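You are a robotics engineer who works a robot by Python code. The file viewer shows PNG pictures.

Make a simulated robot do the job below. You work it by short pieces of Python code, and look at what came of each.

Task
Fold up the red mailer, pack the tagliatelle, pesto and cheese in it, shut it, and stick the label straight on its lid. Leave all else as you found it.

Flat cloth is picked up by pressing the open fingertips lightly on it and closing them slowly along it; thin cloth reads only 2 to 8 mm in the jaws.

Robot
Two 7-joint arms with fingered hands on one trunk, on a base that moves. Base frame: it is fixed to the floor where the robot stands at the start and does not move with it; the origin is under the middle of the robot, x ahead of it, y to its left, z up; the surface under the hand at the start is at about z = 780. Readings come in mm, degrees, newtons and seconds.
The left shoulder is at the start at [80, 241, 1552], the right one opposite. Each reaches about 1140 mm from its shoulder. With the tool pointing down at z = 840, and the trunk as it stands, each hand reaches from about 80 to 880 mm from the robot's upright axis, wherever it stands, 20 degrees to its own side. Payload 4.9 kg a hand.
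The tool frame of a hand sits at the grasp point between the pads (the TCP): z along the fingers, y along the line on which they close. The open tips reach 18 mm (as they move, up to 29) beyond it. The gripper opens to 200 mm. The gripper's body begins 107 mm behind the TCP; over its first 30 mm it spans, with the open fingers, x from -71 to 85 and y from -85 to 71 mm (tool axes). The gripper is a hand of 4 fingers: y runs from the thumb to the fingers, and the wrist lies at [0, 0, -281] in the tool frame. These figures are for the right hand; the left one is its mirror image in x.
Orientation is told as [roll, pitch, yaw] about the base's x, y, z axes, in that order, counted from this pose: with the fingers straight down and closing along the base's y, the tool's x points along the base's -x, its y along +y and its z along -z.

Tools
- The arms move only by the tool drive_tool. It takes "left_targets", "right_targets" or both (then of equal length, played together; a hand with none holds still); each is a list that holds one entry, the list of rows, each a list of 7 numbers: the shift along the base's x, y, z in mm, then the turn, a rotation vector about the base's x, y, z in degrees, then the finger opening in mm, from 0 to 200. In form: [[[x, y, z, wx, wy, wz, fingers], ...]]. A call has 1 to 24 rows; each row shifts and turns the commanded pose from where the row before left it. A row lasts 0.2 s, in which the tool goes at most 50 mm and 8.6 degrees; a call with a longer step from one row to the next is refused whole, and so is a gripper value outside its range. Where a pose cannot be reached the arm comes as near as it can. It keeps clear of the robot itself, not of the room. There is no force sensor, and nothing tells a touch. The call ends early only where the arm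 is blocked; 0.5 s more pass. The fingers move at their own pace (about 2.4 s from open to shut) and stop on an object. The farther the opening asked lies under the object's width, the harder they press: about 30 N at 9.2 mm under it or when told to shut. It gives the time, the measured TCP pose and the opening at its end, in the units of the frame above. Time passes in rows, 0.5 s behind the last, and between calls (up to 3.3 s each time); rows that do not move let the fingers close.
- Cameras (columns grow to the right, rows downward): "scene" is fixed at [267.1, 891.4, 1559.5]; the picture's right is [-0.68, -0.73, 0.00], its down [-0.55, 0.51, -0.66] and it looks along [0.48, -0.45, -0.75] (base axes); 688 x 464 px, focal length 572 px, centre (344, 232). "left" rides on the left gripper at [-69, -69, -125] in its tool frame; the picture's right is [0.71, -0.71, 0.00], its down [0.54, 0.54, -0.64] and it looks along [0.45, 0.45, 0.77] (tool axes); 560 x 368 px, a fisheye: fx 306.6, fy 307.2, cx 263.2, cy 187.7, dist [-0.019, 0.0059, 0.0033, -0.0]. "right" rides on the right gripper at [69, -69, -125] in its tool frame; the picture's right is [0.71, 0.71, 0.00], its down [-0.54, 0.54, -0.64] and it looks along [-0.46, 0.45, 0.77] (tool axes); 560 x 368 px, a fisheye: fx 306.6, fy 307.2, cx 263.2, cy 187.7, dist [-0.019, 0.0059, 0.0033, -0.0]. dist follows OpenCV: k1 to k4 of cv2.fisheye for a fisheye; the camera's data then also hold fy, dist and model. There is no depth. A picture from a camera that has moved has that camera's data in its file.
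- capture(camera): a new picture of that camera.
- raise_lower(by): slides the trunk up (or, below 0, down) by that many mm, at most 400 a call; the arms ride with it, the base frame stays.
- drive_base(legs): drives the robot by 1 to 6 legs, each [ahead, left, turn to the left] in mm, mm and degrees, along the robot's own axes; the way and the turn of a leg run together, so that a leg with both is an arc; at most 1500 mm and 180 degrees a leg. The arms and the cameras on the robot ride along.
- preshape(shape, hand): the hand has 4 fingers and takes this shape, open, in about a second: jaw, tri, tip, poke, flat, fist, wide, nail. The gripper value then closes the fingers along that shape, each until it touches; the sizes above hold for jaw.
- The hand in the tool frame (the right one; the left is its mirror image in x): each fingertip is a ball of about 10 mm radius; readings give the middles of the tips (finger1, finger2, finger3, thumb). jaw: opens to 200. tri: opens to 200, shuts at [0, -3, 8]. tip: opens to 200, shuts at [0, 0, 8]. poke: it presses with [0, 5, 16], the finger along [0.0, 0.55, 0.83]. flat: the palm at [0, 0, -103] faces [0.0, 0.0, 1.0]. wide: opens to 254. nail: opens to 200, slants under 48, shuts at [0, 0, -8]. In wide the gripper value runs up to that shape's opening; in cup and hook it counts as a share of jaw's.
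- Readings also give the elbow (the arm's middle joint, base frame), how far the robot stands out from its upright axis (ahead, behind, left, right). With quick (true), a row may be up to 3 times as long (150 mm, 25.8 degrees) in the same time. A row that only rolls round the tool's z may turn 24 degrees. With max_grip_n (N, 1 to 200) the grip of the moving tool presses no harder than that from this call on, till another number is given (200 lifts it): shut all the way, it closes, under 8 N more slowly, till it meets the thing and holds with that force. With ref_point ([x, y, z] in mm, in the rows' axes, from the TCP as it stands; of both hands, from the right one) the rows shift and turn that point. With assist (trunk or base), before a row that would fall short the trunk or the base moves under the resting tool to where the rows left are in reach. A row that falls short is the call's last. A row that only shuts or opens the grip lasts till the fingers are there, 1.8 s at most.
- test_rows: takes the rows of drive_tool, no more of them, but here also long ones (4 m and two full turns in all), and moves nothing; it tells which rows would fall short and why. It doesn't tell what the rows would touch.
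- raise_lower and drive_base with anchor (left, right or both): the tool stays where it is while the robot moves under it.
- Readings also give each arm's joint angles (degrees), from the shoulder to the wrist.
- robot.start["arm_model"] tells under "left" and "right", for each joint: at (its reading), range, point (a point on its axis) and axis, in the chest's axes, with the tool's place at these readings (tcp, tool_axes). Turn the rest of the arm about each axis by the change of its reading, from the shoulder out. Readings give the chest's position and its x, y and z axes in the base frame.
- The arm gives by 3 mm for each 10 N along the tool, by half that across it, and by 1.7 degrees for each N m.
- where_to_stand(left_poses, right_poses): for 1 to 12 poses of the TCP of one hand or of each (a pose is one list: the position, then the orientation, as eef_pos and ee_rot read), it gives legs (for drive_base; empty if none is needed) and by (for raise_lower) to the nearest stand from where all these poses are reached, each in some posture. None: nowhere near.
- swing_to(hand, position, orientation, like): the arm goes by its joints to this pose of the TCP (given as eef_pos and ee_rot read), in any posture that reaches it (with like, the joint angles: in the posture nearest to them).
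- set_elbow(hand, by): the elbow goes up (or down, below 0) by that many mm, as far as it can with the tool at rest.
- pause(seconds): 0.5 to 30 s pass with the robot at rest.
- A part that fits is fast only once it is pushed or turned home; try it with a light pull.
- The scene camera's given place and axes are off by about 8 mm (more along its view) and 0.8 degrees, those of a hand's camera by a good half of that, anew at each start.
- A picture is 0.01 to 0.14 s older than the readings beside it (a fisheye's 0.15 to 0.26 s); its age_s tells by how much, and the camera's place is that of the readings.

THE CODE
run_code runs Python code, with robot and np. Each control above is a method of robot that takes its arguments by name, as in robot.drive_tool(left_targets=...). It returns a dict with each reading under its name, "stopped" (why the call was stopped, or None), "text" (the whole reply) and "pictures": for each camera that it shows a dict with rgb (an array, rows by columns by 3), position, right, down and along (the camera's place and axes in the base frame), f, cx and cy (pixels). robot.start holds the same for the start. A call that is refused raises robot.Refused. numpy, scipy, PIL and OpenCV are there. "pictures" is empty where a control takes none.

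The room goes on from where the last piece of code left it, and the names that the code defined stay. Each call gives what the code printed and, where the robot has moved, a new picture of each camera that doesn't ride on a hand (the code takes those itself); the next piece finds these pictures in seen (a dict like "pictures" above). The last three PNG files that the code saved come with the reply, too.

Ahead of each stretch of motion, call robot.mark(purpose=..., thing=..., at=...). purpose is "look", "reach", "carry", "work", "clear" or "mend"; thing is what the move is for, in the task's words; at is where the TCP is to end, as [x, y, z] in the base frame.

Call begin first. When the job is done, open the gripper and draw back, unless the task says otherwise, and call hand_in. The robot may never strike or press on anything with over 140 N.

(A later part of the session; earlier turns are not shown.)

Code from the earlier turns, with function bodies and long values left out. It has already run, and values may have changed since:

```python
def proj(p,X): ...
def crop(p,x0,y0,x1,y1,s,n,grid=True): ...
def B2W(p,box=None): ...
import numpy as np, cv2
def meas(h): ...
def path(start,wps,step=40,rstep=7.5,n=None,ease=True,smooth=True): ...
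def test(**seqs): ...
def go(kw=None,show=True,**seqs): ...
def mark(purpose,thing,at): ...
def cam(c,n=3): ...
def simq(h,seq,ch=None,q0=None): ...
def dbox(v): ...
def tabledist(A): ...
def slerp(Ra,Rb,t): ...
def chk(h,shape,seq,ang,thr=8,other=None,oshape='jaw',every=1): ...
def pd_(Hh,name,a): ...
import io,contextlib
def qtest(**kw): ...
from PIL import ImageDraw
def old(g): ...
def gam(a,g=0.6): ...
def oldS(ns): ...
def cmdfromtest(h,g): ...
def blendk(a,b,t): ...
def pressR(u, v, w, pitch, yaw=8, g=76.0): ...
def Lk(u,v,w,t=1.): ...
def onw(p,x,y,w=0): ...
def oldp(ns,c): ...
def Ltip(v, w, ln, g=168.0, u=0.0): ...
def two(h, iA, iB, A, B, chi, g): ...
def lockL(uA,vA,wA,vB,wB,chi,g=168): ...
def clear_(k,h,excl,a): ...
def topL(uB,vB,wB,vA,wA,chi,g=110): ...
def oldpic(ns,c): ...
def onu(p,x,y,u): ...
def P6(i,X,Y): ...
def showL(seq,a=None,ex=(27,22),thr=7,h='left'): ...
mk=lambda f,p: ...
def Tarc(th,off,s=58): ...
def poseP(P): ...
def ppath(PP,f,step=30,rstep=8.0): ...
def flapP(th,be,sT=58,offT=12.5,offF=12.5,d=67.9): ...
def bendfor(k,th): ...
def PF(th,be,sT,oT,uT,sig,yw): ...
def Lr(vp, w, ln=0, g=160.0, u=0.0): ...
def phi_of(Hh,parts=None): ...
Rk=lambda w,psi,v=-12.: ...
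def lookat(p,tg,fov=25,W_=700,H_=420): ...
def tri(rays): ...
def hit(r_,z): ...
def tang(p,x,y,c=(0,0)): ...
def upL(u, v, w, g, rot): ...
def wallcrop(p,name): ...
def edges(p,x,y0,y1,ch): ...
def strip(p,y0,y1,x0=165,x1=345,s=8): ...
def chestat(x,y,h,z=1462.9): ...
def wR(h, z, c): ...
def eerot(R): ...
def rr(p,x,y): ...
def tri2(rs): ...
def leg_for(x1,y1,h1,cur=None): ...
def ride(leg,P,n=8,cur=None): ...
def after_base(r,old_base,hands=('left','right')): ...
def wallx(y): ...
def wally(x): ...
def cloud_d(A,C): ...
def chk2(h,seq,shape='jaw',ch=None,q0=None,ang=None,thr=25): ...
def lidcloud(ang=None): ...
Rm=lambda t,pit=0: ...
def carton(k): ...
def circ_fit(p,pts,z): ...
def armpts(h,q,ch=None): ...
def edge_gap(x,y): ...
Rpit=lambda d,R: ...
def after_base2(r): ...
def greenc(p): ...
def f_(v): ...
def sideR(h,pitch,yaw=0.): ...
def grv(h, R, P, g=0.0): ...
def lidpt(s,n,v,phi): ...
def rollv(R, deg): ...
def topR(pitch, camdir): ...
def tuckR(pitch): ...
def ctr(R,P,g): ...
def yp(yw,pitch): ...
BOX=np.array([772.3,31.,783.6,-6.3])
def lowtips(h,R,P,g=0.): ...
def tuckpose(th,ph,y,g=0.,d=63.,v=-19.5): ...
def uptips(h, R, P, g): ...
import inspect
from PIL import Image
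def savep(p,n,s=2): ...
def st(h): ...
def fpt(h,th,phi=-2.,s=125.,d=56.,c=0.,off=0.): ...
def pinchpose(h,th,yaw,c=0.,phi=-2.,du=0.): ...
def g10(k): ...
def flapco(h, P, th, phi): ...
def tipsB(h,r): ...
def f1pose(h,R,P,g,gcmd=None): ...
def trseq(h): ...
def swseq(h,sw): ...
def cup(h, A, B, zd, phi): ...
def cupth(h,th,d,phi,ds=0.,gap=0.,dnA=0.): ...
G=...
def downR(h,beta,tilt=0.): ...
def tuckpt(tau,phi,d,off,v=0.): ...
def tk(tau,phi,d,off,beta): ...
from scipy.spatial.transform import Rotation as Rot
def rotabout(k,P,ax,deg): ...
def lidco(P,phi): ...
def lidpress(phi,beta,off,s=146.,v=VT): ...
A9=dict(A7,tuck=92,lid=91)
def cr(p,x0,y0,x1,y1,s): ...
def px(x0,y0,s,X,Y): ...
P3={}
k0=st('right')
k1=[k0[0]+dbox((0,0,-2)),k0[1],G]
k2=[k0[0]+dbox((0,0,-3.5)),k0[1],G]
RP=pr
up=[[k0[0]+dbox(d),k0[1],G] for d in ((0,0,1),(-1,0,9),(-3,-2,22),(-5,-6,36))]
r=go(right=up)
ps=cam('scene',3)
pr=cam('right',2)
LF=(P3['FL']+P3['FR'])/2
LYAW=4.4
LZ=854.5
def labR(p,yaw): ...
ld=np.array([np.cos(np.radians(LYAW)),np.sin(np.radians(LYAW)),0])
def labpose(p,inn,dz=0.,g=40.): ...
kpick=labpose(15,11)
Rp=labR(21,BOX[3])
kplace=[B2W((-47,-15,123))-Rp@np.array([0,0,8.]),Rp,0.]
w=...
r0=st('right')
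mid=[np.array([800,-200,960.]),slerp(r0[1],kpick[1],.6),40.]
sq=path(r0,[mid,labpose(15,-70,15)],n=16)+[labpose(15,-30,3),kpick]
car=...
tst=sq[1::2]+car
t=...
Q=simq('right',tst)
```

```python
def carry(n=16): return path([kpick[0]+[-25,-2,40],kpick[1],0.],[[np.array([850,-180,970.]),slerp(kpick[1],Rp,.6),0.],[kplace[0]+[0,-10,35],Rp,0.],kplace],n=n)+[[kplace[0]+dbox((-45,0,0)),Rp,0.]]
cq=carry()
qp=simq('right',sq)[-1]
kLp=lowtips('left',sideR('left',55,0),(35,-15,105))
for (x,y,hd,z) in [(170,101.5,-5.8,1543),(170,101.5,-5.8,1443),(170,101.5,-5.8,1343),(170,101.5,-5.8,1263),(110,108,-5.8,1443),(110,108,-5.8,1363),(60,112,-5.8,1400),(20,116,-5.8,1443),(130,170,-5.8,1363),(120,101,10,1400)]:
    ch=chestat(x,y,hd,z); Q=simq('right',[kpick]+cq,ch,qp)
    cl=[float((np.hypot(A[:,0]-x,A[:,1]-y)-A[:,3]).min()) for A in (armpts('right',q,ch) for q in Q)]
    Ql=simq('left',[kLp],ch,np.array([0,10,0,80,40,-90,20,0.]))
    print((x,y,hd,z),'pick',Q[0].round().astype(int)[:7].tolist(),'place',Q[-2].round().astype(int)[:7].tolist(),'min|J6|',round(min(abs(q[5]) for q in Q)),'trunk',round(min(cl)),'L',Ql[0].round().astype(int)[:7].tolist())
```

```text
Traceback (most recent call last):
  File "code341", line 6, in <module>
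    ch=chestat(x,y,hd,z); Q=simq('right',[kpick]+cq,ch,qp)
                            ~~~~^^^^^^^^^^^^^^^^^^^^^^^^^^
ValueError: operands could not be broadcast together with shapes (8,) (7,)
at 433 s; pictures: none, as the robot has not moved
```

```python
qp=simq('right',sq)[-1][:7]
for (x,y,hd,z) in [(170,101.5,-5.8,1543),(170,101.5,-5.8,1443),(170,101.5,-5.8,1343),(170,101.5,-5.8,1263),(110,108,-5.8,1443),(110,108,-5.8,1363),(60,112,-5.8,1400),(20,116,-5.8,1443),(130,170,-5.8,1363),(120,101,10,1400)]:
    ch=chestat(x,y,hd,z); Q=simq('right',[kpick]+cq,ch,qp)
    cl=[float((np.hypot(A[:,0]-x,A[:,1]-y)-A[:,3]).min()) for A in (armpts('right',q,ch) for q in Q)]
    Ql=simq('left',[kLp],ch,np.array([0,10,0,80,40,-90,20.]))
    print((x,y,hd,z),'pick',Q[0].round().astype(int).tolist(),'place',Q[-2].round().astype(int).tolist(),'min|J6|',round(min(abs(q[5]) for q in Q)),'trunk',round(min(cl)),'L',Ql[0].round().astype(int).tolist())
print(robot.start['arm_model']['right'])
```

```text
(170, 101.5, -5.8, 1543) pick [4, 22, 21, 44, 96, -30, 20, 0] place [41, -39, -40, 101, -35, -3, 145, 0] min|J6| 1 trunk -24 L [-8, 14, -3, 83, 35, -89, 59, 0]
(170, 101.5, -5.8, 1443) pick [6, 15, 12, 68, 68, -28, 58, 0] place [18, -32, -38, 116, -53, -26, 172, 0] min|J6| 21 trunk 28 L [-8, 16, -3, 95, 36, -100, 66, 0]
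(170, 101.5, -5.8, 1343) pick [5, 13, 13, 84, 48, -35, 83, 0] place [-3, -24, -31, 129, -49, -48, 172, 0] min|J6| 35 trunk 74 L [-9, 20, -2, 103, 38, -110, 74, 0]
(170, 101.5, -5.8, 1263) pick [4, 15, 13, 94, 38, -43, 94, 0] place [-24, -16, -19, 138, -46, -65, 170, 0] min|J6| 43 trunk 118 L [1, 26, -14, 107, 45, -115, 85, 0]
(110, 108, -5.8, 1443) pick [7, 24, 11, 55, 75, -26, 49, 0] place [19, -23, -41, 112, -49, -31, 172, 0] min|J6| 26 trunk 57 L [-8, 23, -2, 84, 35, -98, 63, 0]
(110, 108, -5.8, 1363) pick [6, 21, 11, 70, 53, -31, 74, 0] place [-2, -16, -30, 122, -44, -47, 172, 0] min|J6| 31 trunk 102 L [-8, 26, -2, 90, 37, -106, 69, 0]
(60, 112, -5.8, 1400) pick [7, 31, 10, 50, 70, -25, 55, 0] place [11, -12, -38, 113, -43, -42, 172, 0] min|J6| 25 trunk 106 L [-8, 31, -1, 77, 36, -100, 64, 0]
(20, 116, -5.8, 1443) pick [7, 46, 19, 18, 98, -25, 12, 14] place [34, -11, -56, 103, -44, -34, 172, 0] min|J6| 23 trunk 80 L [-8, 36, -1, 63, 35, -92, 58, 0]
(130, 170, -5.8, 1363) pick [12, 22, 11, 69, 58, -36, 68, 0] place [-4, -22, -20, 127, -35, -42, 164, 0] min|J6| 36 trunk 128 L [-13, 26, -4, 90, 36, -102, 74, 0]
(120, 101, 10, 1400) pick [18, 13, 20, 77, 59, -34, 67, 0] place [21, -31, -30, 125, -49, -34, 171, 0] min|J6| 29 trunk 52 L [-20, 32, -9, 75, 39, -97, 66, 0]
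{'at': [27.24, 23.22, -34.63, 90.39, 13.69, -109.13, -80.24], 'range': [[-107.0, 107.0], [-66.0, 124.0], [-147.0, 147.0], [2.0, 147.0], [-164.0, 164.0], [-115.0, 115.0], [-172.0, 172.0]], 'point': [[73.0, -240.6, 110.8], [73.5, -240.6, 0.5], [121.0, -264.8, -122.6], [270.5, -314.8, -396.2], [408.2, -301.0, -389.9], [668.8, -256.0, -296.0], [669.3, -256.0, -366.0]], 'axis': [[0.0042, -0.0002, -1.0], [-0.4576, -0.8891, -0.0017], [0.3545, -0.1807, -0.9175], [0.0867, -0.9706, 0.2246], [0.9286, 0.1604, 0.3346], [0.1696, -0.9855, 0.0017], [0.0074, -0.0005, -1.0]], 'slides': [False, False, False, False, False, False, False], 'tcp': [670.9, -256.1, -576.7], 'tool_axes': [[-1.0, -0.0001, -0.0074], [-0.0001, 1.0, -0.0005], [0.0074, -0.0005, -1.0]]}
at 433 s; pictures: none, as the robot has not moved
```

```python
def labR(p,yaw):
    a,y=np.radians(p),np.radians(yaw); return wR('right',(np.cos(a)*np.cos(y),np.cos(a)*np.sin(y),-np.sin(a)),(-np.sin(y),np.cos(y),0))
kpick=labpose(15,11); Rp=labR(21,BOX[3]); kplace=[B2W((-47,-15,123))-Rp@np.array([0,0,8.]),Rp,0.]
print(np.degrees(Rot.from_matrix(kpick[1]@r0[1].T).magnitude()))
mid=[np.array([800,-200,960.]),slerp(r0[1],kpick[1],.6),40.]
sq=path(r0,[mid,labpose(15,-70,15)],n=16)+[labpose(15,-30,3),kpick]
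cq=carry()
for (x,y,hd,z) in [(170,101.5,-5.8,1543),(170,101.5,-5.8,1443),(170,101.5,-5.8,1393),(170,101.5,-5.8,1343),(170,101.5,-5.8,1303),(110,108,-5.8,1363),(60,112,-5.8,1400)]:
    ch=chestat(x,y,hd,z); Q=simq('right',sq+cq,ch,np.array(r['right_joint angles'],float))
    cl=[float((np.hypot(A[:,0]-x,A[:,1]-y)-A[:,3]).min()) for A in (armpts('right',q,ch) for q in Q)]
    el=[float(tabledist(np.c_[A,np.zeros(len(A))]).min()) for A in (armpts('right',q,ch) for q in Q)]
    print((x,y,hd,z),'pick',Q[17].round().astype(int).tolist(),'place',Q[-2].round().astype(int).tolist(),'min|J6|',round(min(abs(q[5]) for q in Q)),'trunk',round(cl[0]),round(cl[-2]),round(min(cl)),'table',round(min(el)))
A=armpts('right',np.array(r['right_joint angles'],float),None); print('now',(np.hypot(A[:,0]-170,A[:,1]-101.5)-A[:,3]).min())
A=armpts('right',np.array([-32.9,-16.8,-9.7,110.0,-40.6,-56.6,7.2]),None); print('at tuck',(np.hypot(A[:,0]-170,A[:,1]-101.5)-A[:,3]).min())
```

```text
94.7844647098782
(170, 101.5, -5.8, 1543) pick [0, 22, 29, 44, 92, -31, -70, 0] place [40, -39, -40, 101, -46, -3, 67, 0] min|J6| 1 trunk 181 -18 -25 table 80
(170, 101.5, -5.8, 1443) pick [0, 15, 20, 68, 67, -29, -33, 0] place [5, -27, -32, 116, -57, -33, 92, 0] min|J6| 29 trunk 182 84 66 table 80
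(170, 101.5, -5.8, 1393) pick [0, 14, 19, 77, 56, -32, -19, 0] place [-9, -24, -26, 123, -53, -44, 91, 0] min|J6| 32 trunk 182 113 95 table 80
(170, 101.5, -5.8, 1343) pick [-1, 14, 19, 84, 47, -36, -9, 0] place [-19, -21, -20, 129, -50, -53, 88, 0] min|J6| 36 trunk 182 133 114 table 49
(170, 101.5, -5.8, 1303) pick [-40, 35, 84, 89, 35, -58, -32, 0] place [-107, 80, 136, 134, 37, -37, -56, 0] min|J6| 37 trunk 113 -41 -43 table 59
(110, 108, -5.8, 1363) pick [-1, 22, 22, 70, 52, -33, -19, 0] place [-31, -14, -6, 122, -45, -53, 90, 0] min|J6| 33 trunk 182 171 159 table 75
(60, 112, -5.8, 1400) pick [1, 32, 23, 50, 65, -29, -38, 0] place [-39, -9, 4, 113, -44, -49, 93, 0] min|J6| 29 trunk 182 182 182 table 80
now 171.0475286759182
at tuck 150.1014036343804
at 433 s; pictures: none, as the robot has not moved
```

```python
qp=simq('right',sq)[-1][:7]
kLs=[lowtips('left',sideR('left',50,y),(35,-15,105)) for y in (0,30,50)]
for (x,y,hd,z) in [(60,112,-5.8,1543),(20,116,-5.8,1543),(-20,120,-5.8,1543),(60,180,-5.8,1543),(20,180,-5.8,1543),(60,240,-5.8,1543),(100,260,-5.8,1543)]:
    ch=chestat(x,y,hd,z)
    # the hand rides back with the base, then goes on to the lid
    k0=[kpick[0]+[-25,-2,45]+np.array([x-169.9,y-101.5,0]),kpick[1],0.]
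    cq2=path(k0,[[(k0[0]+kplace[0])/2+[0,0,70],slerp(kpick[1],Rp,.6),0.],[kplace[0]+[0,-10,35],Rp,0.],kplace],n=12)+[[kplace[0]+dbox((-45,0,0)),Rp,0.]]
    Q=simq('right',[k0]+cq2,ch,qp)
    cl=[float((np.hypot(A[:,0]-x,A[:,1]-y)-A[:,3]).min()) for A in (armpts('right',q,ch) for q in Q)]
    Ql=[simq('left',[k],ch,np.array([0,10,0,80,40,-90,20.]))[0] for k in kLs]
    print((x,y,hd,z),k0[0].round(),'place',Q[-2].round().astype(int).tolist(),'min|J6|',round(min(abs(q[5]) for q in Q)),'trunk',round(cl[-2]),round(min(cl)),'L J4/err',[(round(q[3]),round(q[7])) for q in Ql])
print(r['stands out'])
```

```text
(60, 112, -5.8, 1543) [ 879. -316.  902.] place [-10, -9, -20, 92, -63, -32, 112, 0] min|J6| 19 trunk 164 146 L J4/err [(57, 0), (77, 0), (84, 0)]
(20, 116, -5.8, 1543) [ 839. -312.  902.] place [-22, -5, -9, 88, -60, -33, 112, 0] min|J6| 19 trunk 182 175 L J4/err [(44, 0), (69, 0), (77, 0)]
(-20, 120, -5.8, 1543) [ 799. -308.  902.] place [-32, 0, 3, 83, -59, -31, 111, 0] min|J6| 19 trunk 182 182 L J4/err [(19, 0), (59, 0), (69, 0)]
(60, 180, -5.8, 1543) [ 879. -248.  902.] place [1, -13, -20, 96, -53, -23, 98, 0] min|J6| 20 trunk 162 145 L J4/err [(52, 0), (73, 0), (79, 0)]
(20, 180, -5.8, 1543) [ 839. -248.  902.] place [-13, -8, -8, 91, -53, -25, 102, 0] min|J6| 20 trunk 182 180 L J4/err [(37, 0), (64, 0), (72, 0)]
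(60, 240, -5.8, 1543) [ 879. -188.  902.] place [6, -15, -16, 97, -34, -16, 77, 0] min|J6| 15 trunk 164 151 L J4/err [(44, 0), (67, 0), (73, 0)]
(100, 260, -5.8, 1543) [ 919. -168.  902.] place [12, -20, -15, 101, -18, -13, 58, 0] min|J6| 11 trunk 146 139 L J4/err [(54, 0), (73, 0), (77, 0)]
[810.0, 300.0, 335.0, 348.0]
at 433 s; pictures: none, as the robot has not moved
```

```python
r0=st('right'); l0=st('left')
pre=labpose(15,-62,14)
mid=[np.array([770,-175,945.]),slerp(r0[1],pre[1],.55),40.]
sR_=path([r0[0],r0[1],40.],[mid,[pre[0]+[-45,6,22],slerp(r0[1],pre[1],.92),40.],pre],n=16)
RW=sideR('left',50,35); kw_=[B2W((135,200,175)),RW,0.]
sL_=path([l0[0],l0[1],l0[2]],[[l0[0]+dbox((10,4,22)),l0[1],G],[B2W((148,90,155)),slerp(l0[1],RW,.45),0.],kw_],n=16)
for i,k in enumerate(sL_): k[2]=G if i<3 else 0.
for k in sR_: k[2]=40.
def steps(s0,seq):
    a=[s0]+seq; return max(np.linalg.norm(a[i+1][0]-a[i][0]) for i in range(len(seq))).round(1),max(np.degrees(Rot.from_matrix(a[i+1][1]@a[i][1].T).magnitude()) for i in range(len(seq))).round(1)
print(steps(r0,sR_),steps(l0,sL_),qtest(left=sL_,right=sR_))
chk('right','jaw',sR_,A9,thr=30,every=2); chk('left','jaw',[[k[0],k[1],G] for k in sL_],A9,thr=30,every=2)
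chk2('left',sL_[::3],ang=A9,thr=0); chk2('right',sR_[::3],ang=A9,thr=0)
```

```text
(np.float64(39.8), np.float64(6.7)) (np.float64(24.3), np.float64(9.0)) OK
0 [-92. -14. 126.] 40 {'F': (18.9, 37), 'lid': (26.7, 37), 'tuck': (26.9, 37)} tab 100 37 
2 [-65. -66. 145.] 40 {} tab 116 37 
4 [ -34. -118.  156.] 40 {} tab 123 37 
6 [   2. -168.  161.] 40 {} tab 124 31 
8 [  41. -219.  160.] 40 {} tab 120 31 
10 [  87. -280.  145.] 40 {} tab 103 31 
12 [ 139. -328.  121.] 40 {} tab 80 31 
14 [ 198. -340.   94.] 40 {} tab 52 30 
15 [ 211. -339.   87.] 40 {} tab 46 20 
0 [143.  14. 105.] 76 {'B': (15.1, 7), 'lid': (15.5, 32)} tab 87 7 
2 [148.  33. 130.] 76 {'lid': (29.9, 37)} tab 110 27 
4 [150.  58. 144.] 76 {} tab 119 27 
6 [149.  84. 153.] 76 {} tab 122 27 
8 [146. 109. 161.] 76 {} tab 126 27 
10 [143. 136. 168.] 76 {} tab 131 27 
12 [140. 165. 173.] 76 {} tab 135 27 
14 [136. 194. 175.] 76 {} tab 139 27 
15 [135. 200. 175.] 76 {} tab 139 17 
0 [906.  28. 888.] 76 q [-13, 33, -11, 60, 5, -90, -21, 0] card h/a 455 457 lid a 155 wall 251 530 tab 87 {}
1 [915.  58. 922.] 0 q [-12, 33, -3, 64, 10, -95, -5, 0] card h/a 418 421 lid a 190 wall 240 586 tab 121 {}
2 [918.  97. 937.] 0 q [-10, 30, 7, 70, 16, -97, 12, 0] card h/a 360 363 lid a 197 wall 241 626 tab 135 {}
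3 [918. 136. 948.] 0 q [-10, 25, 15, 77, 21, -96, 31, 0] card h/a 295 299 lid a 206 wall 254 669 tab 145 {}
4 [917. 179. 956.] 0 q [-11, 20, 23, 84, 26, -93, 51, 0] card h/a 244 248 lid a 222 wall 275 726 tab 153 {}
5 [915. 214. 959.] 0 q [-12, 16, 29, 89, 30, -88, 68, 0] card h/a 223 227 lid a 237 wall 286 763 tab 157 {}
0 [669.  22. 909.] 40 q [-28, -10, -5, 115, -13, -82, -11, 0] card h/a 513 582 lid a 173 wall 516 300 tab 100 {}
1 [704. -60. 935.] 40 q [-20, -15, 3, 120, 0, -69, -11, 0] card h/a 581 669 lid a 178 wall 476 288 tab 120 {}
2 [ 748. -140.  944.] 40 q [-14, -16, 12, 116, 18, -55, -13, 0] card h/a 649 741 lid a 177 wall 429 289 tab 124 {}
3 [ 801. -227.  938.] 40 q [-10, -11, 20, 105, 38, -45, -20, 0] card h/a 728 807 lid a 199 wall 372 220 tab 113 {}
4 [ 870. -311.  905.] 40 q [-6, 0, 27, 84, 62, -38, -36, 0] card h/a 773 860 lid a 226 wall 301 152 tab 80 {}
5 [ 941. -330.  871.] 40 q [-4, 11, 29, 62, 85, -32, -55, 0] card h/a 767 829 lid a 208 wall 233 156 tab 46 {}
at 433 s; pictures: scene
```

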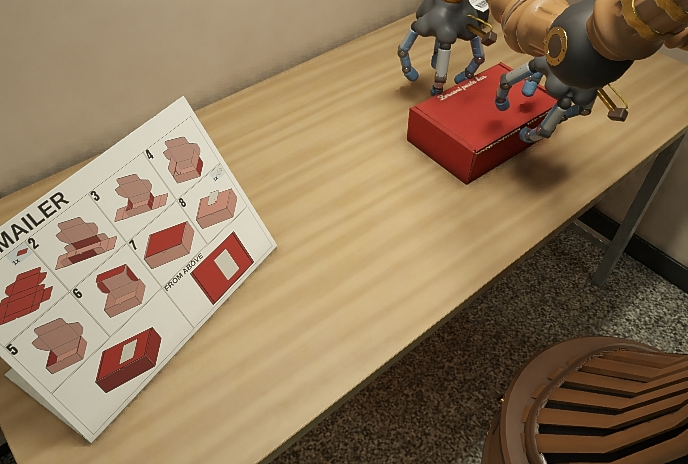

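```python
pre=labpose(15,-40,8)
sR_=path([r0[0],r0[1],40.],[mid,[pre[0]+[-55,4,24],slerp(r0[1],pre[1],.92),40.],pre],n=19)
sL_=path([l0[0],l0[1],l0[2]],[[l0[0]+dbox((10,4,22)),l0[1],G],[B2W((148,90,155)),slerp(l0[1],RW,.45),0.],kw_],n=19)
for i,k in enumerate(sL_): k[2]=G if i<3 else 0.
for k in sR_: k[2]=40.
print(steps(r0,sR_),steps(l0,sL_))
assert max(steps(r0,sR_)[1],steps(l0,sL_)[1])<8.5 and qtest(left=sL_,right=sR_)=='OK'
mark('reach','label',pre[0])
r=go(left=sL_,right=sR_,kw=dict(max_grip_n=15))
ps=cam('scene',4); pl=cam('left',3); pr=cam('right',4)
def drawlab(p,pts,name,reg=None,s=2,extra=()):
    im=Image.fromarray(np.clip(p['rgb'],0,255).astype(np.uint8))
    x0,y0,x1,y1=reg or (0,0,im.width,im.height)
    im=im.crop((x0,y0,x1,y1)).resize(((x1-x0)*s,(y1-y0)*s),Image.LANCZOS); d=ImageDraw.Draw(im)
    for poly in (pts,)+tuple(extra):
        for a,b in zip(poly,list(poly[1:])+[poly[0]]):
            q=(proj(p,np.linspace(a,b,12))+.5-[x0,y0])*s; d.line([tuple(x) for x in q],fill=(0,255,0),width=1)
    im.save(name)
from PIL import ImageDraw
LABP=[P3[k] for k in ('FL','FR','BR','BL')]
drawlab(pr,LABP,'r.png',extra=([P3[k] for k in ('pFL','pFR','bFR','bFL')],)); crop(ps,380,0,600,190,5,'s.png'); savep(pl,'l.png')
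```

```text
(np.float64(34.7), np.float64(5.7)) (np.float64(21.9), np.float64(7.5))
["left joints allow a turn about the tool's z of: [240.0, -110.0]", "right joints allow a turn about the tool's z of: [230.0, -110.0]"]
t 437.3 stopped None base [169.9, 101.5, -5.9] chest [168.9, 97.1, 1543.1]
left p [914.7 214.6 958.8] box [134.8 200.3 175.2] err [-0.2  0.3  0.2] rerr [ 0.7 -0.2  0.3] g 0.0 
   q [-11.7, 14.5, 27.0, 91.0, 29.9, -88.0, 68.8] elbow [415.5, 301.7, 1120.4] 
   tips [[-12.1, 0.3, 8.7], [-1.0, 8.9, 10.1], [10.0, 1.1, 10.6], [-0.2, -8.3, 8.7]]
right p [ 963.5 -328.1  865.3] box [ 233.5 -335.6   81.7] err [0.7 0.  0.7] rerr [ 0.6 -0.1 -0.5] g 39.3 
   q [-4.6, 13.5, 29.7, 58.4, 87.1, -31.0, -58.4] elbow [354.5, -176.0, 1116.7] 
   tips [[30.0, -0.3, 7.4], [0.1, 29.7, 7.6], [-28.7, -0.3, 8.0], [0.1, -29.9, 7.5]]
at 440 s; pictures: scene, r.png, s.png, l.png
```

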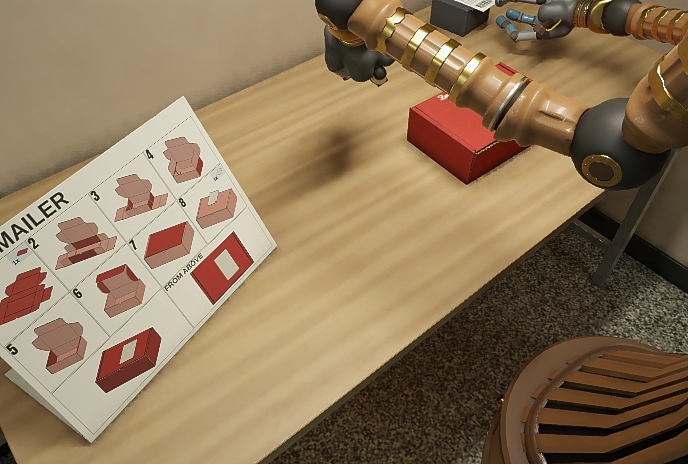

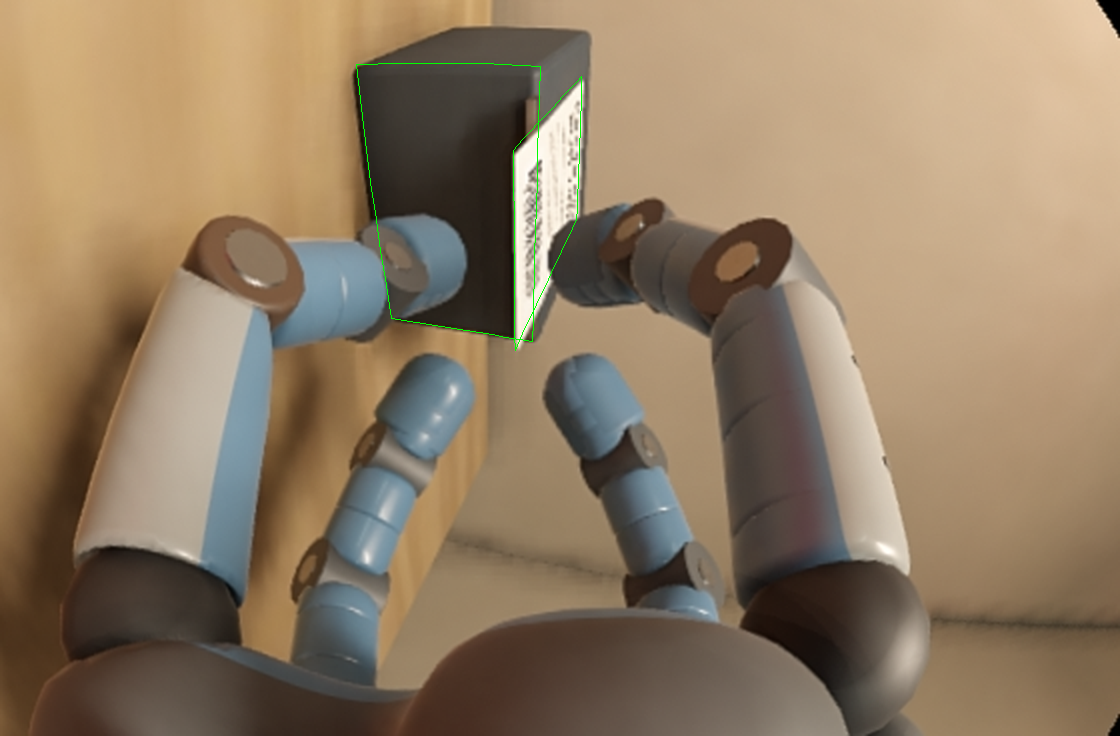

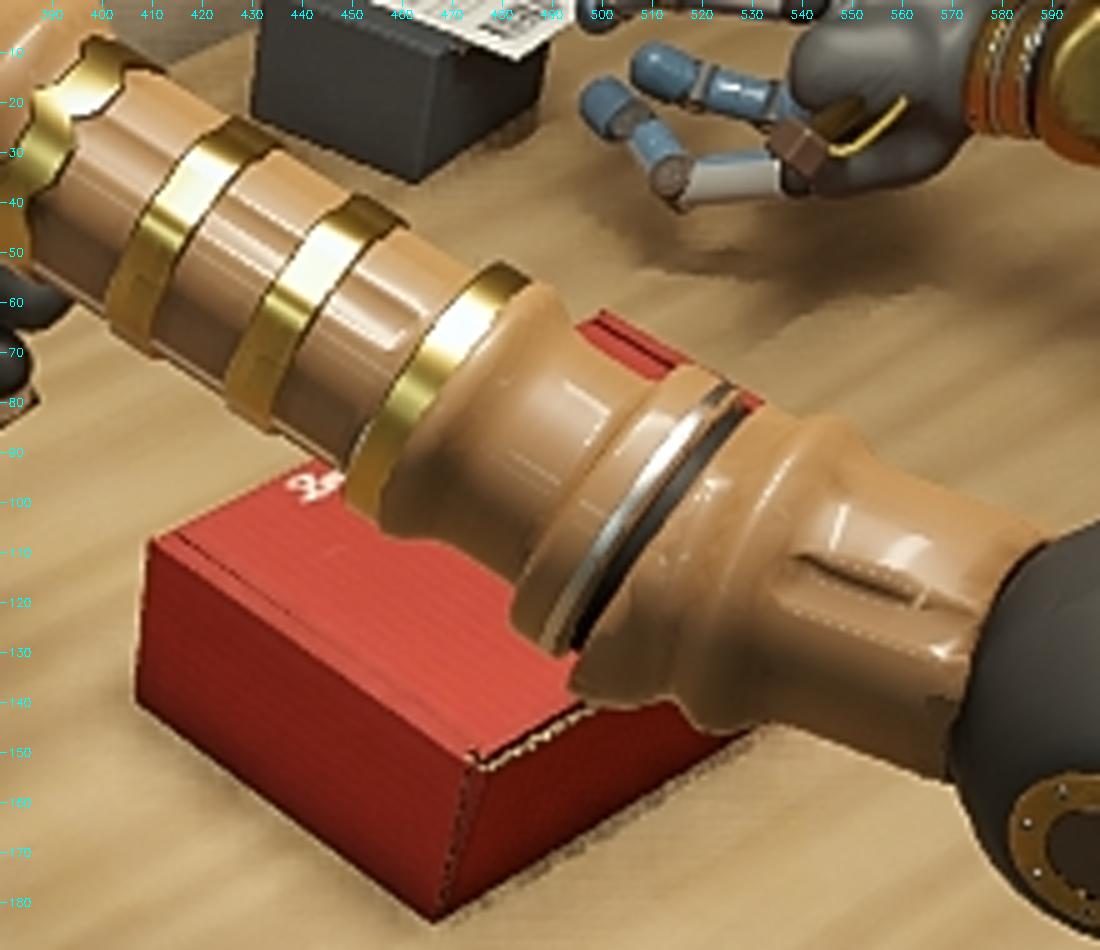

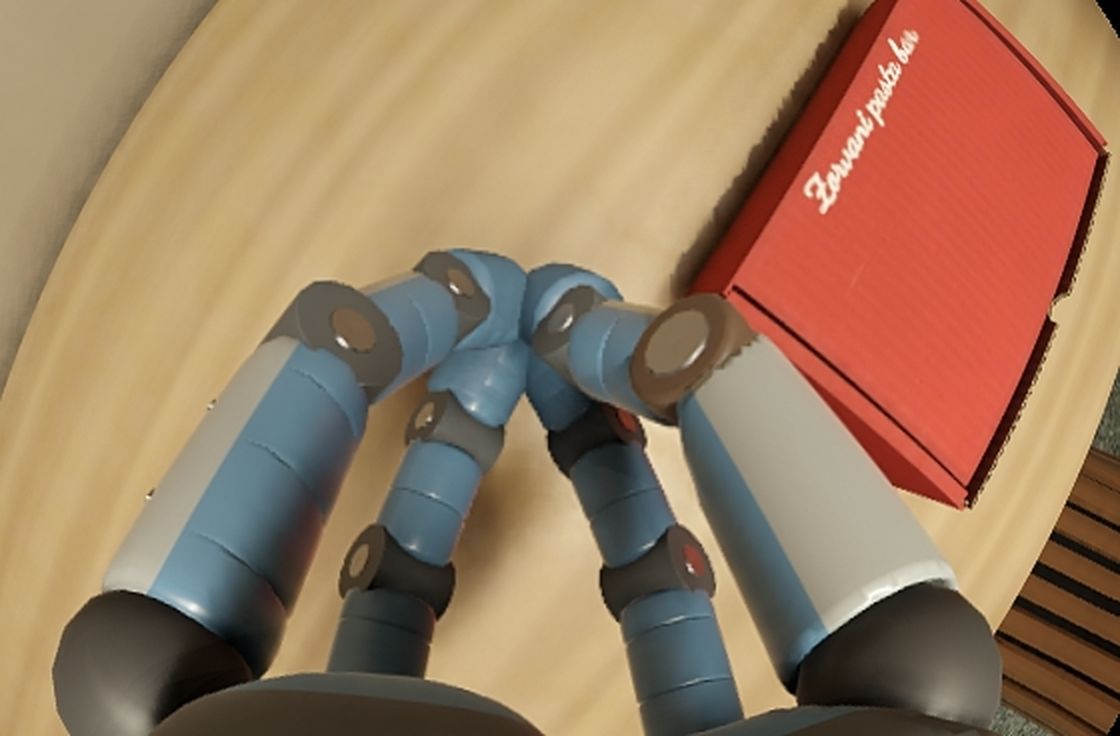

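```python
RL7=pr; LL7=pl
p_,R_=meas('right'); T=np.array(r['right_fingertips'])
im=Image.fromarray(np.clip(pr['rgb'],0,255).astype(np.uint8)).crop((170,0,370,240)).resize((1000,1200),Image.LANCZOS); d=ImageDraw.Draw(im)
for t in T:
    X=p_+R_@t; q=(np.ravel(proj(pr,X))+.5-[170,0])*5; rad=10/np.linalg.norm(X-np.array(pr['position']))*307*5
    d.ellipse([q[0]-rad,q[1]-rad,q[0]+rad,q[1]+rad],outline=(0,255,0))
for X in LABP:
    q=(np.ravel(proj(pr,X))+.5-[170,0])*5; d.ellipse([q[0]-3,q[1]-3,q[0]+3,q[1]+3],outline=(255,0,0))
im.save('r.png')
```

```text
at 440 s; pictures: r.png
```

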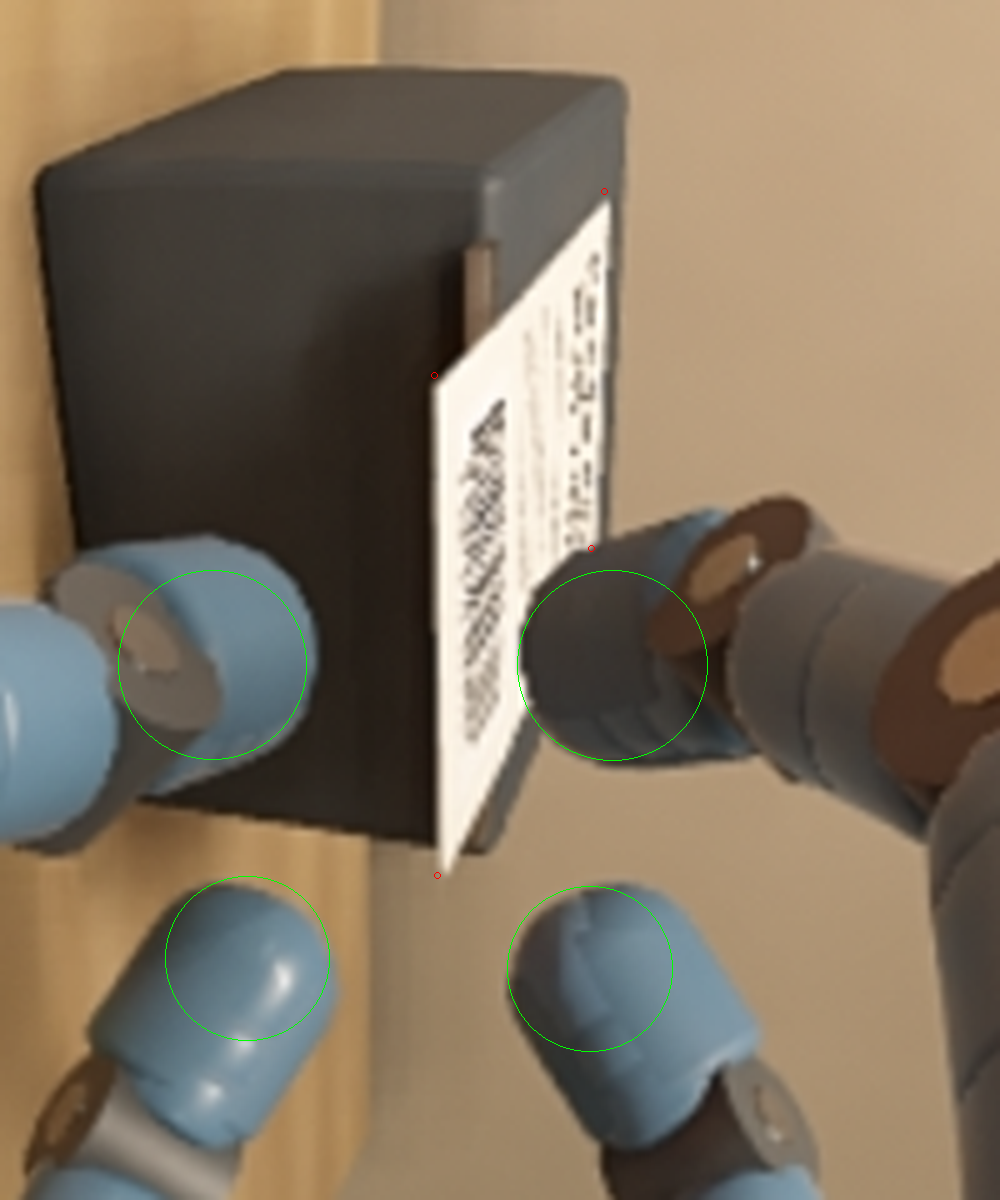

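```python
ap=[labpose(15,-22,4),labpose(15,-4,1),labpose(15,7,0),labpose(15,11,-.3)]
ap.append([ap[-1][0],ap[-1][1],0.])
mark('reach','label',ap[-1][0])
assert qtest(right=ap)=='OK'
r=go(right=ap,kw=dict(max_grip_n=10))
ps=cam('scene',3); pr=cam('right',3)
drawlab(pr,LABP,'r.png',(130,0,400,260),4); crop(ps,420,0,560,70,8,'s.png')
```

```text
["right joints allow a turn about the tool's z of: [240.0, -100.0]"]
t 443.3 stopped None base [169.8, 101.6, -5.8] chest [169.1, 97.4, 1543.1]
left p [914.8 214.8 958.4] box [134.9 200.5 174.8] err [-0.1  0.5 -0.2] rerr [ 0.8 -0.2  0.3] g 0.0 
   q [-11.7, 14.5, 26.9, 91.0, 29.9, -88.0, 68.7] elbow [415.5, 301.7, 1120.4] 
   tips [[-12.2, -1.1, 9.5], [-1.0, 8.9, 10.1], [10.0, 1.1, 10.6], [-0.2, -8.3, 8.7]]
right p [1013.2 -322.4  855.1] box [ 282.4 -325.3   71.5] err [-0.4  1.8 -1.2] rerr [ 0.3 -0.  -0.6] g 0.3 
   q [-2.4, 22.7, 31.4, 44.4, 90.6, -31.5, -69.3] elbow [419.3, -184.4, 1142.9] 
   tips [[14.4, 1.3, 9.5], [0.9, 15.2, 9.0], [-12.2, 0.7, 9.2], [0.0, -9.4, 10.8]]
at 443 s; pictures: scene, r.png, s.png
```

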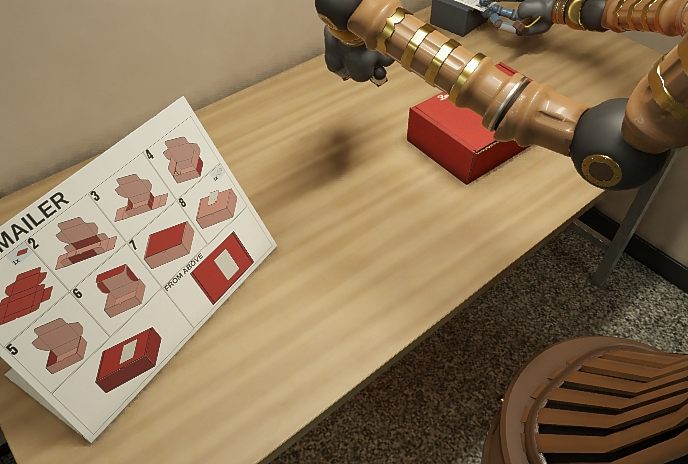

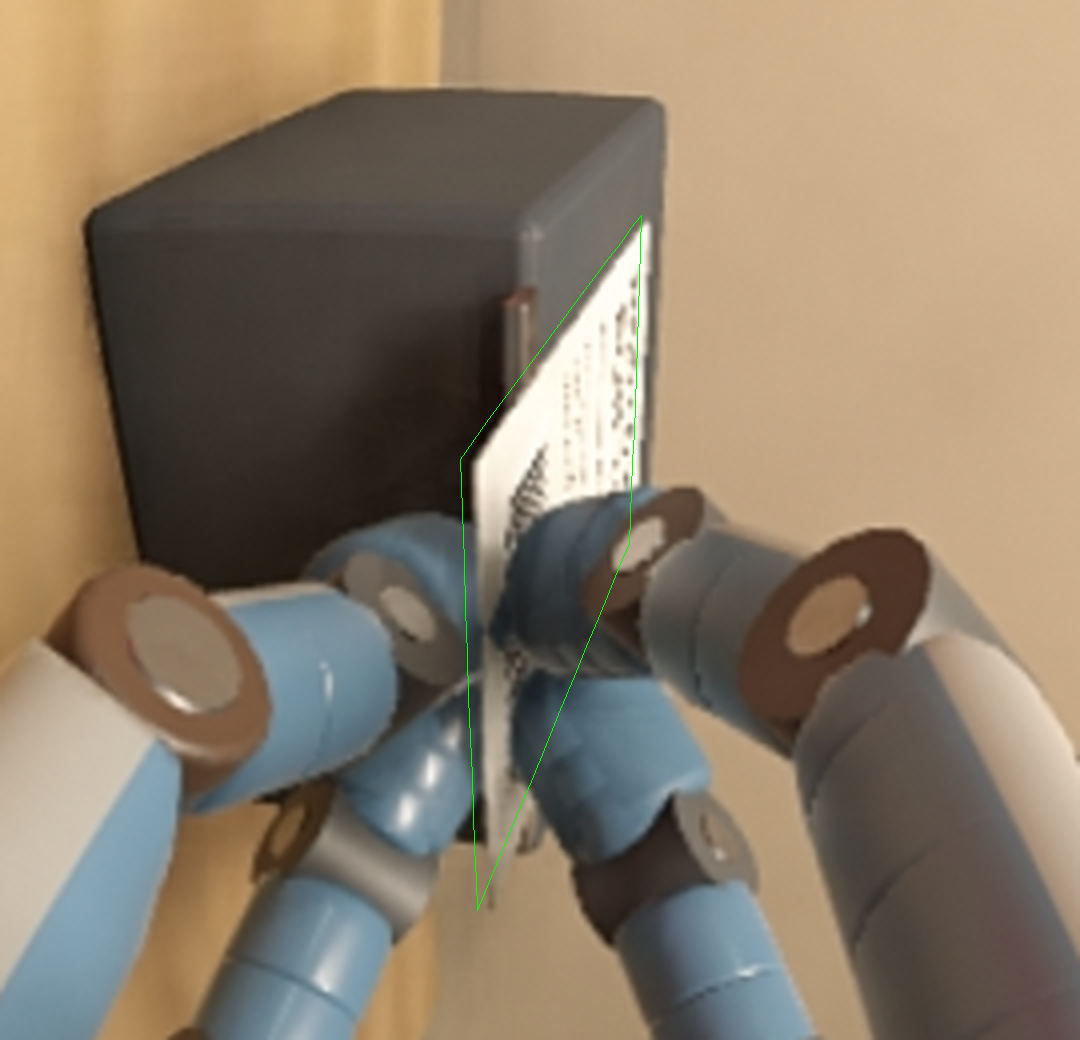

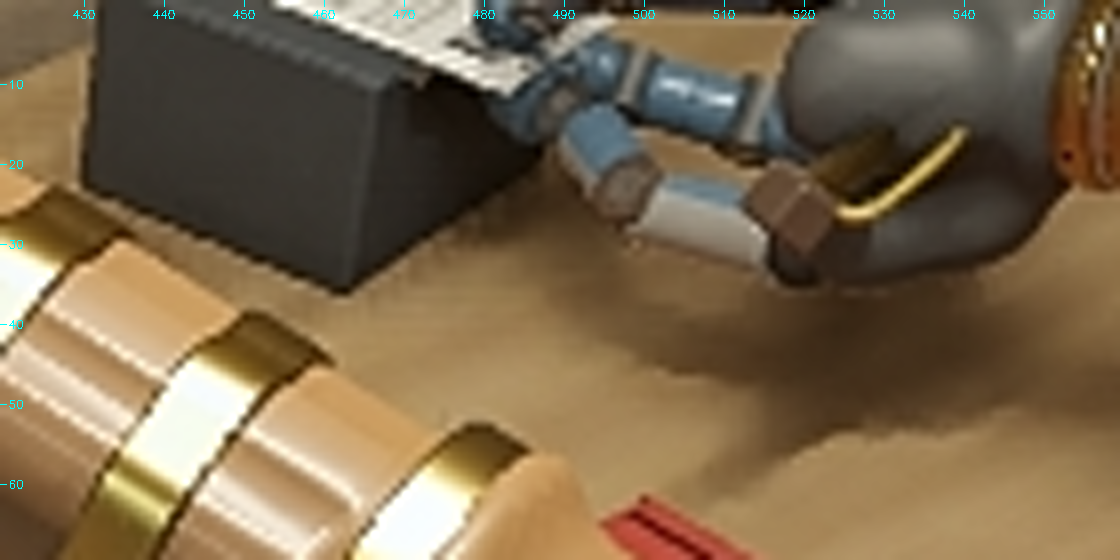

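```python
lf=[labpose(15,11,4,0.),labpose(15,10,12,0.),labpose(15,7,24,0.),labpose(15,0,38,0.),labpose(15,-10,50,0.),labpose(15,-20,58,0.)]
mark('carry','label',lf[-1][0])
assert qtest(right=lf)=='OK'
r=go(right=lf)
ps=cam('scene',3); pr=cam('right',4)
drawlab(pr,LABP,'r.png',(100,0,400,260),4); crop(ps,420,0,560,70,8,'s.png')
```

```text
["right joints allow a turn about the tool's z of: [220.0, -130.0]"]
t 445.0 stopped None base [169.8, 101.5, -5.8] chest [168.5, 97.2, 1543.1]
left p [914.6 214.7 958.6] box [134.7 200.4 175. ] err [-0.3  0.4  0. ] rerr [ 0.8 -0.2  0.3] g 0.0 
   q [-11.7, 14.5, 26.9, 90.9, 29.9, -88.0, 68.7] elbow [415.5, 301.7, 1120.4] 
   tips [[-12.2, -1.1, 9.5], [-1.0, 8.9, 10.1], [10.0, 1.1, 10.6], [-0.2, -8.3, 8.7]]
right p [ 983.6 -327.3  914.2] box [ 253.4 -333.   130.6] err [ 0.9 -0.7 -0.4] rerr [ 0.6  0.2 -0.6] g 0.3 
   q [-4.5, 13.0, 26.7, 66.2, 75.1, -29.8, -42.9] elbow [353.4, -175.1, 1116.0] 
   tips [[12.0, 1.0, 7.6], [0.6, 12.3, 8.6], [-11.0, 2.0, 7.8], [0.3, -8.3, 8.8]]
at 445 s; pictures: scene, r.png, s.png
```

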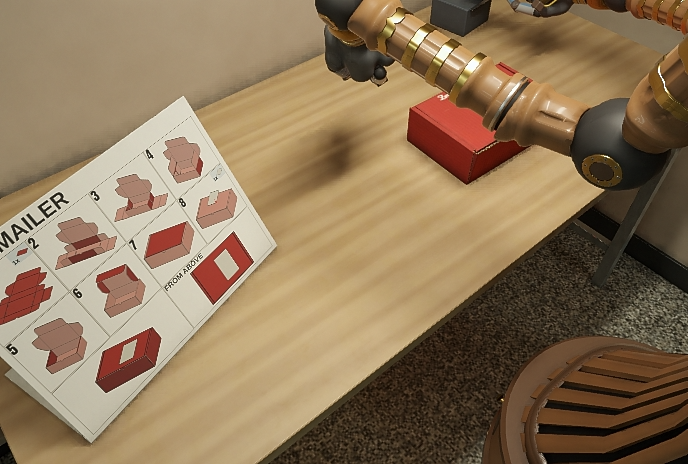

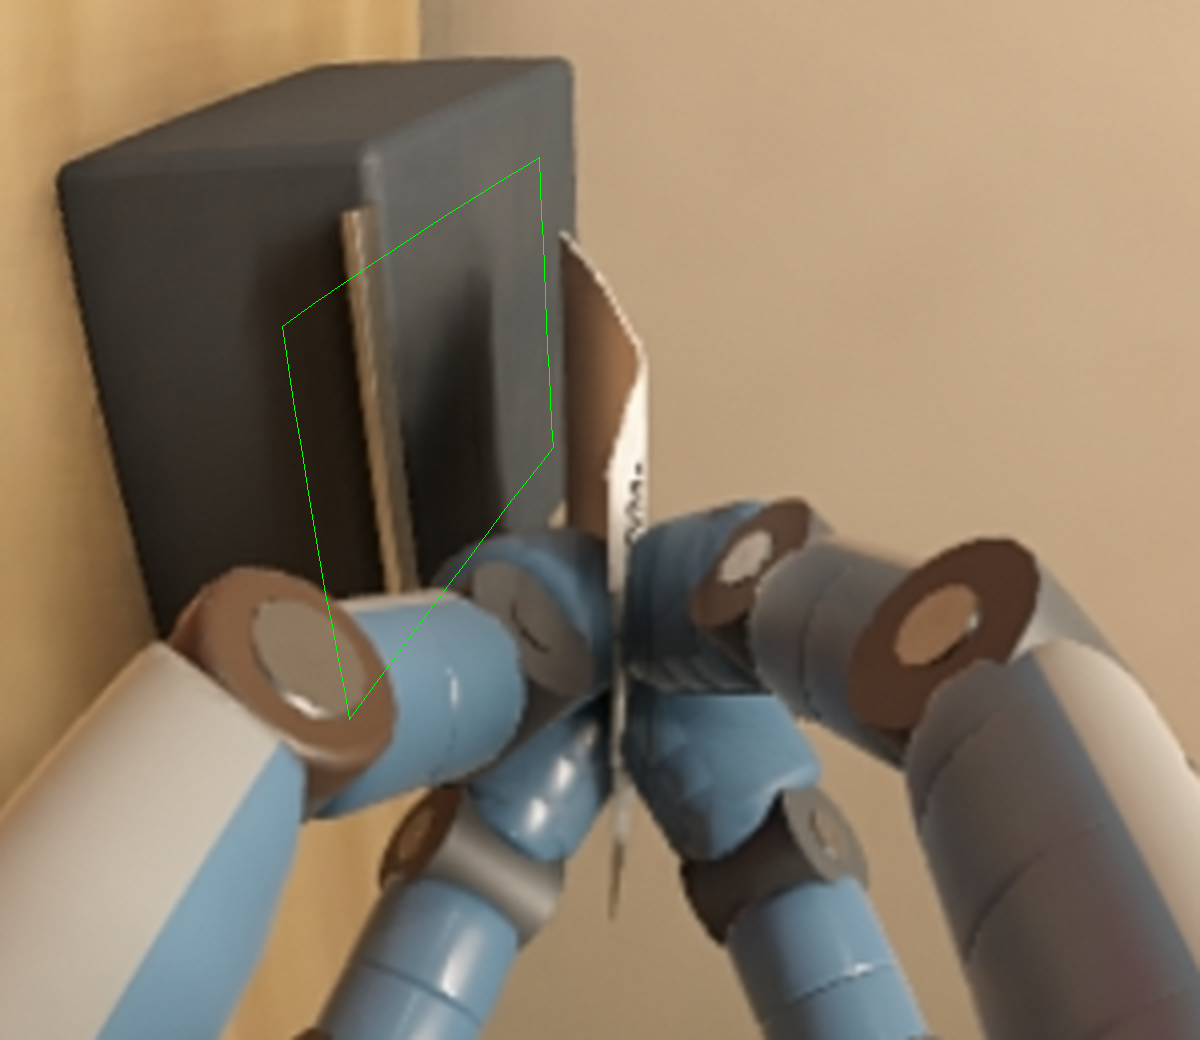

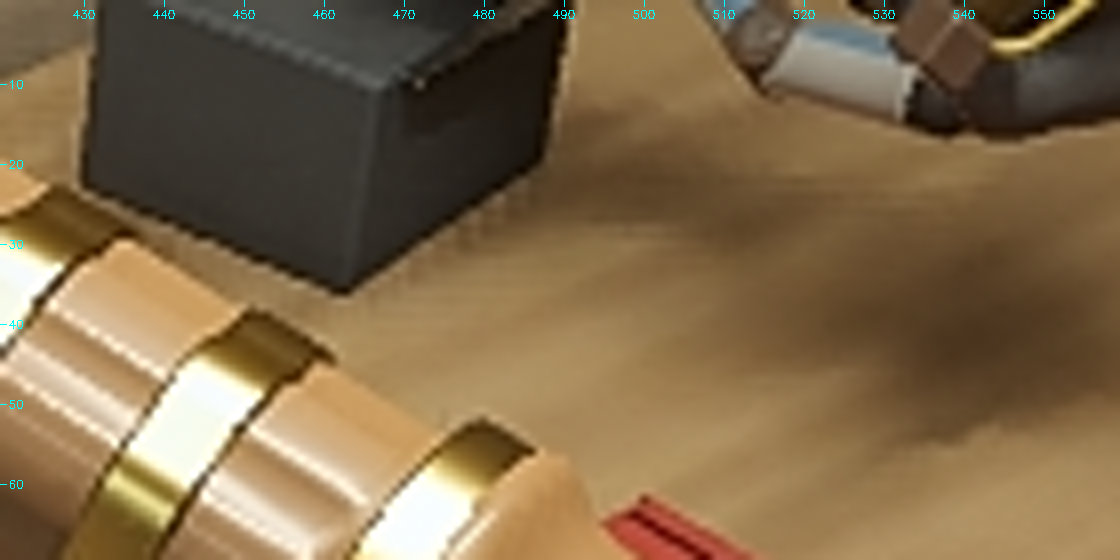

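```python
RL8=pr
crop(pr,230,45,280,135,12,'r.png')
p_,R_=meas('right'); C0=p_+R_@np.array([0,0,8.]); lat=np.array([-np.sin(np.radians(LYAW)),np.cos(np.radians(LYAW)),0])
def onplane(p,x,y,P0,n):
    o,d=rr(p,x,y)[:2]; o=np.array(o); d=np.array(d); return o+d*((P0-o)@n)/(d@n)
for X,Y in ((610,478),(622,415),(642,357),(605,285),(562,235)):
    P=onplane(pr,*px(100,0,4,X,Y),np.r_[LF[:2],0]+39*lat,lat)-C0; print(round(P@ld,1),round(P[2],1))
print('pinch z',C0[2])
```

```text
-19.7 6.8
-3.5 3.4
15.4 0.7
43.7 -13.2
69.7 -29.2
pinch z 912.1144035308173
at 445 s; pictures: r.png
```

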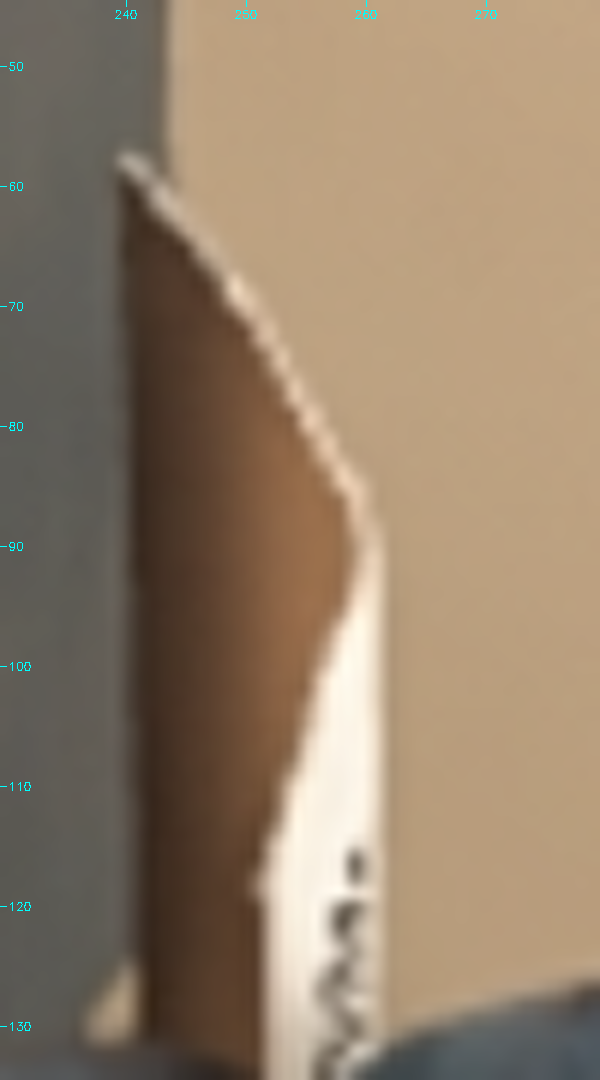

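```python
r0=st('right')
def plp(p,u,h,v=-15.,yaw=0.,g=0.):
    R=labR(p,BOX[3]+yaw); return [B2W((u,v,84.5+h))-R@np.array([0,0,8.]),R,g]
for p in (22,26,30,34,38):
    kh=plp(p,-25,85); kd=plp(p,-42,28); ko=[kd[0]-35*kd[1][:,2]+[0,0,8],kd[1],0.]
    sq=path(r0,[[np.array([900,-250,975.]),slerp(r0[1],kh[1],.35),0.],[np.array([790,-100,985.]),slerp(r0[1],kh[1],.8),0.],kh],n=14)+[blendk(kh,kd,.5),kd,ko]
    Q=simq('right',sq)
    cl=[round(float((np.hypot(A[:,0]-170,A[:,1]-101.5)-A[:,3]).min())) for A in (armpts('right',q,None) for q in Q)]
    with contextlib.redirect_stdout(io.StringIO()): t=test(right=sq)
    print(p,t['text'].split('\n')[0][:200],cl[-4:],Q[-2].round().astype(int).tolist(),'min|J6|',round(min(abs(q[5]) for q in Q)))
```

```text
22 every row is in reach [57, 46, 29, 24] [29, -31, -40, 100, -71, -13, 100, 0] min|J6| 13
26 every row is in reach [104, 100, 96, 83] [5, -23, -31, 102, -61, -30, 101, 0] min|J6| 24
30 every row is in reach [129, 126, 122, 111] [-7, -20, -24, 104, -52, -38, 98, 0] min|J6| 27
34 every row is in reach [144, 142, 139, 129] [-15, -18, -19, 106, -45, -45, 94, 0] min|J6| 28
38 every row is in reach [156, 153, 151, 142] [-21, -16, -14, 107, -39, -50, 91, 0] min|J6| 28
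at 445 s; pictures: scene
```

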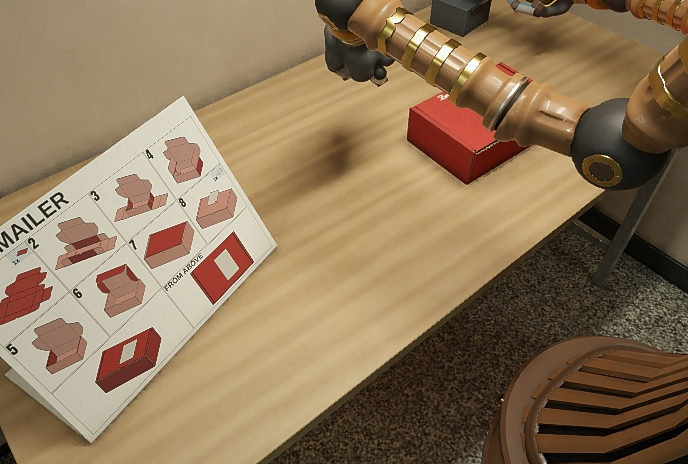

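```python
crop(LL7,330,0,560,270,4,'l.png'); crop(ps,395,50,575,190,6,'s.png')
```

```text
at 445 s; pictures: l.png, s.png
```

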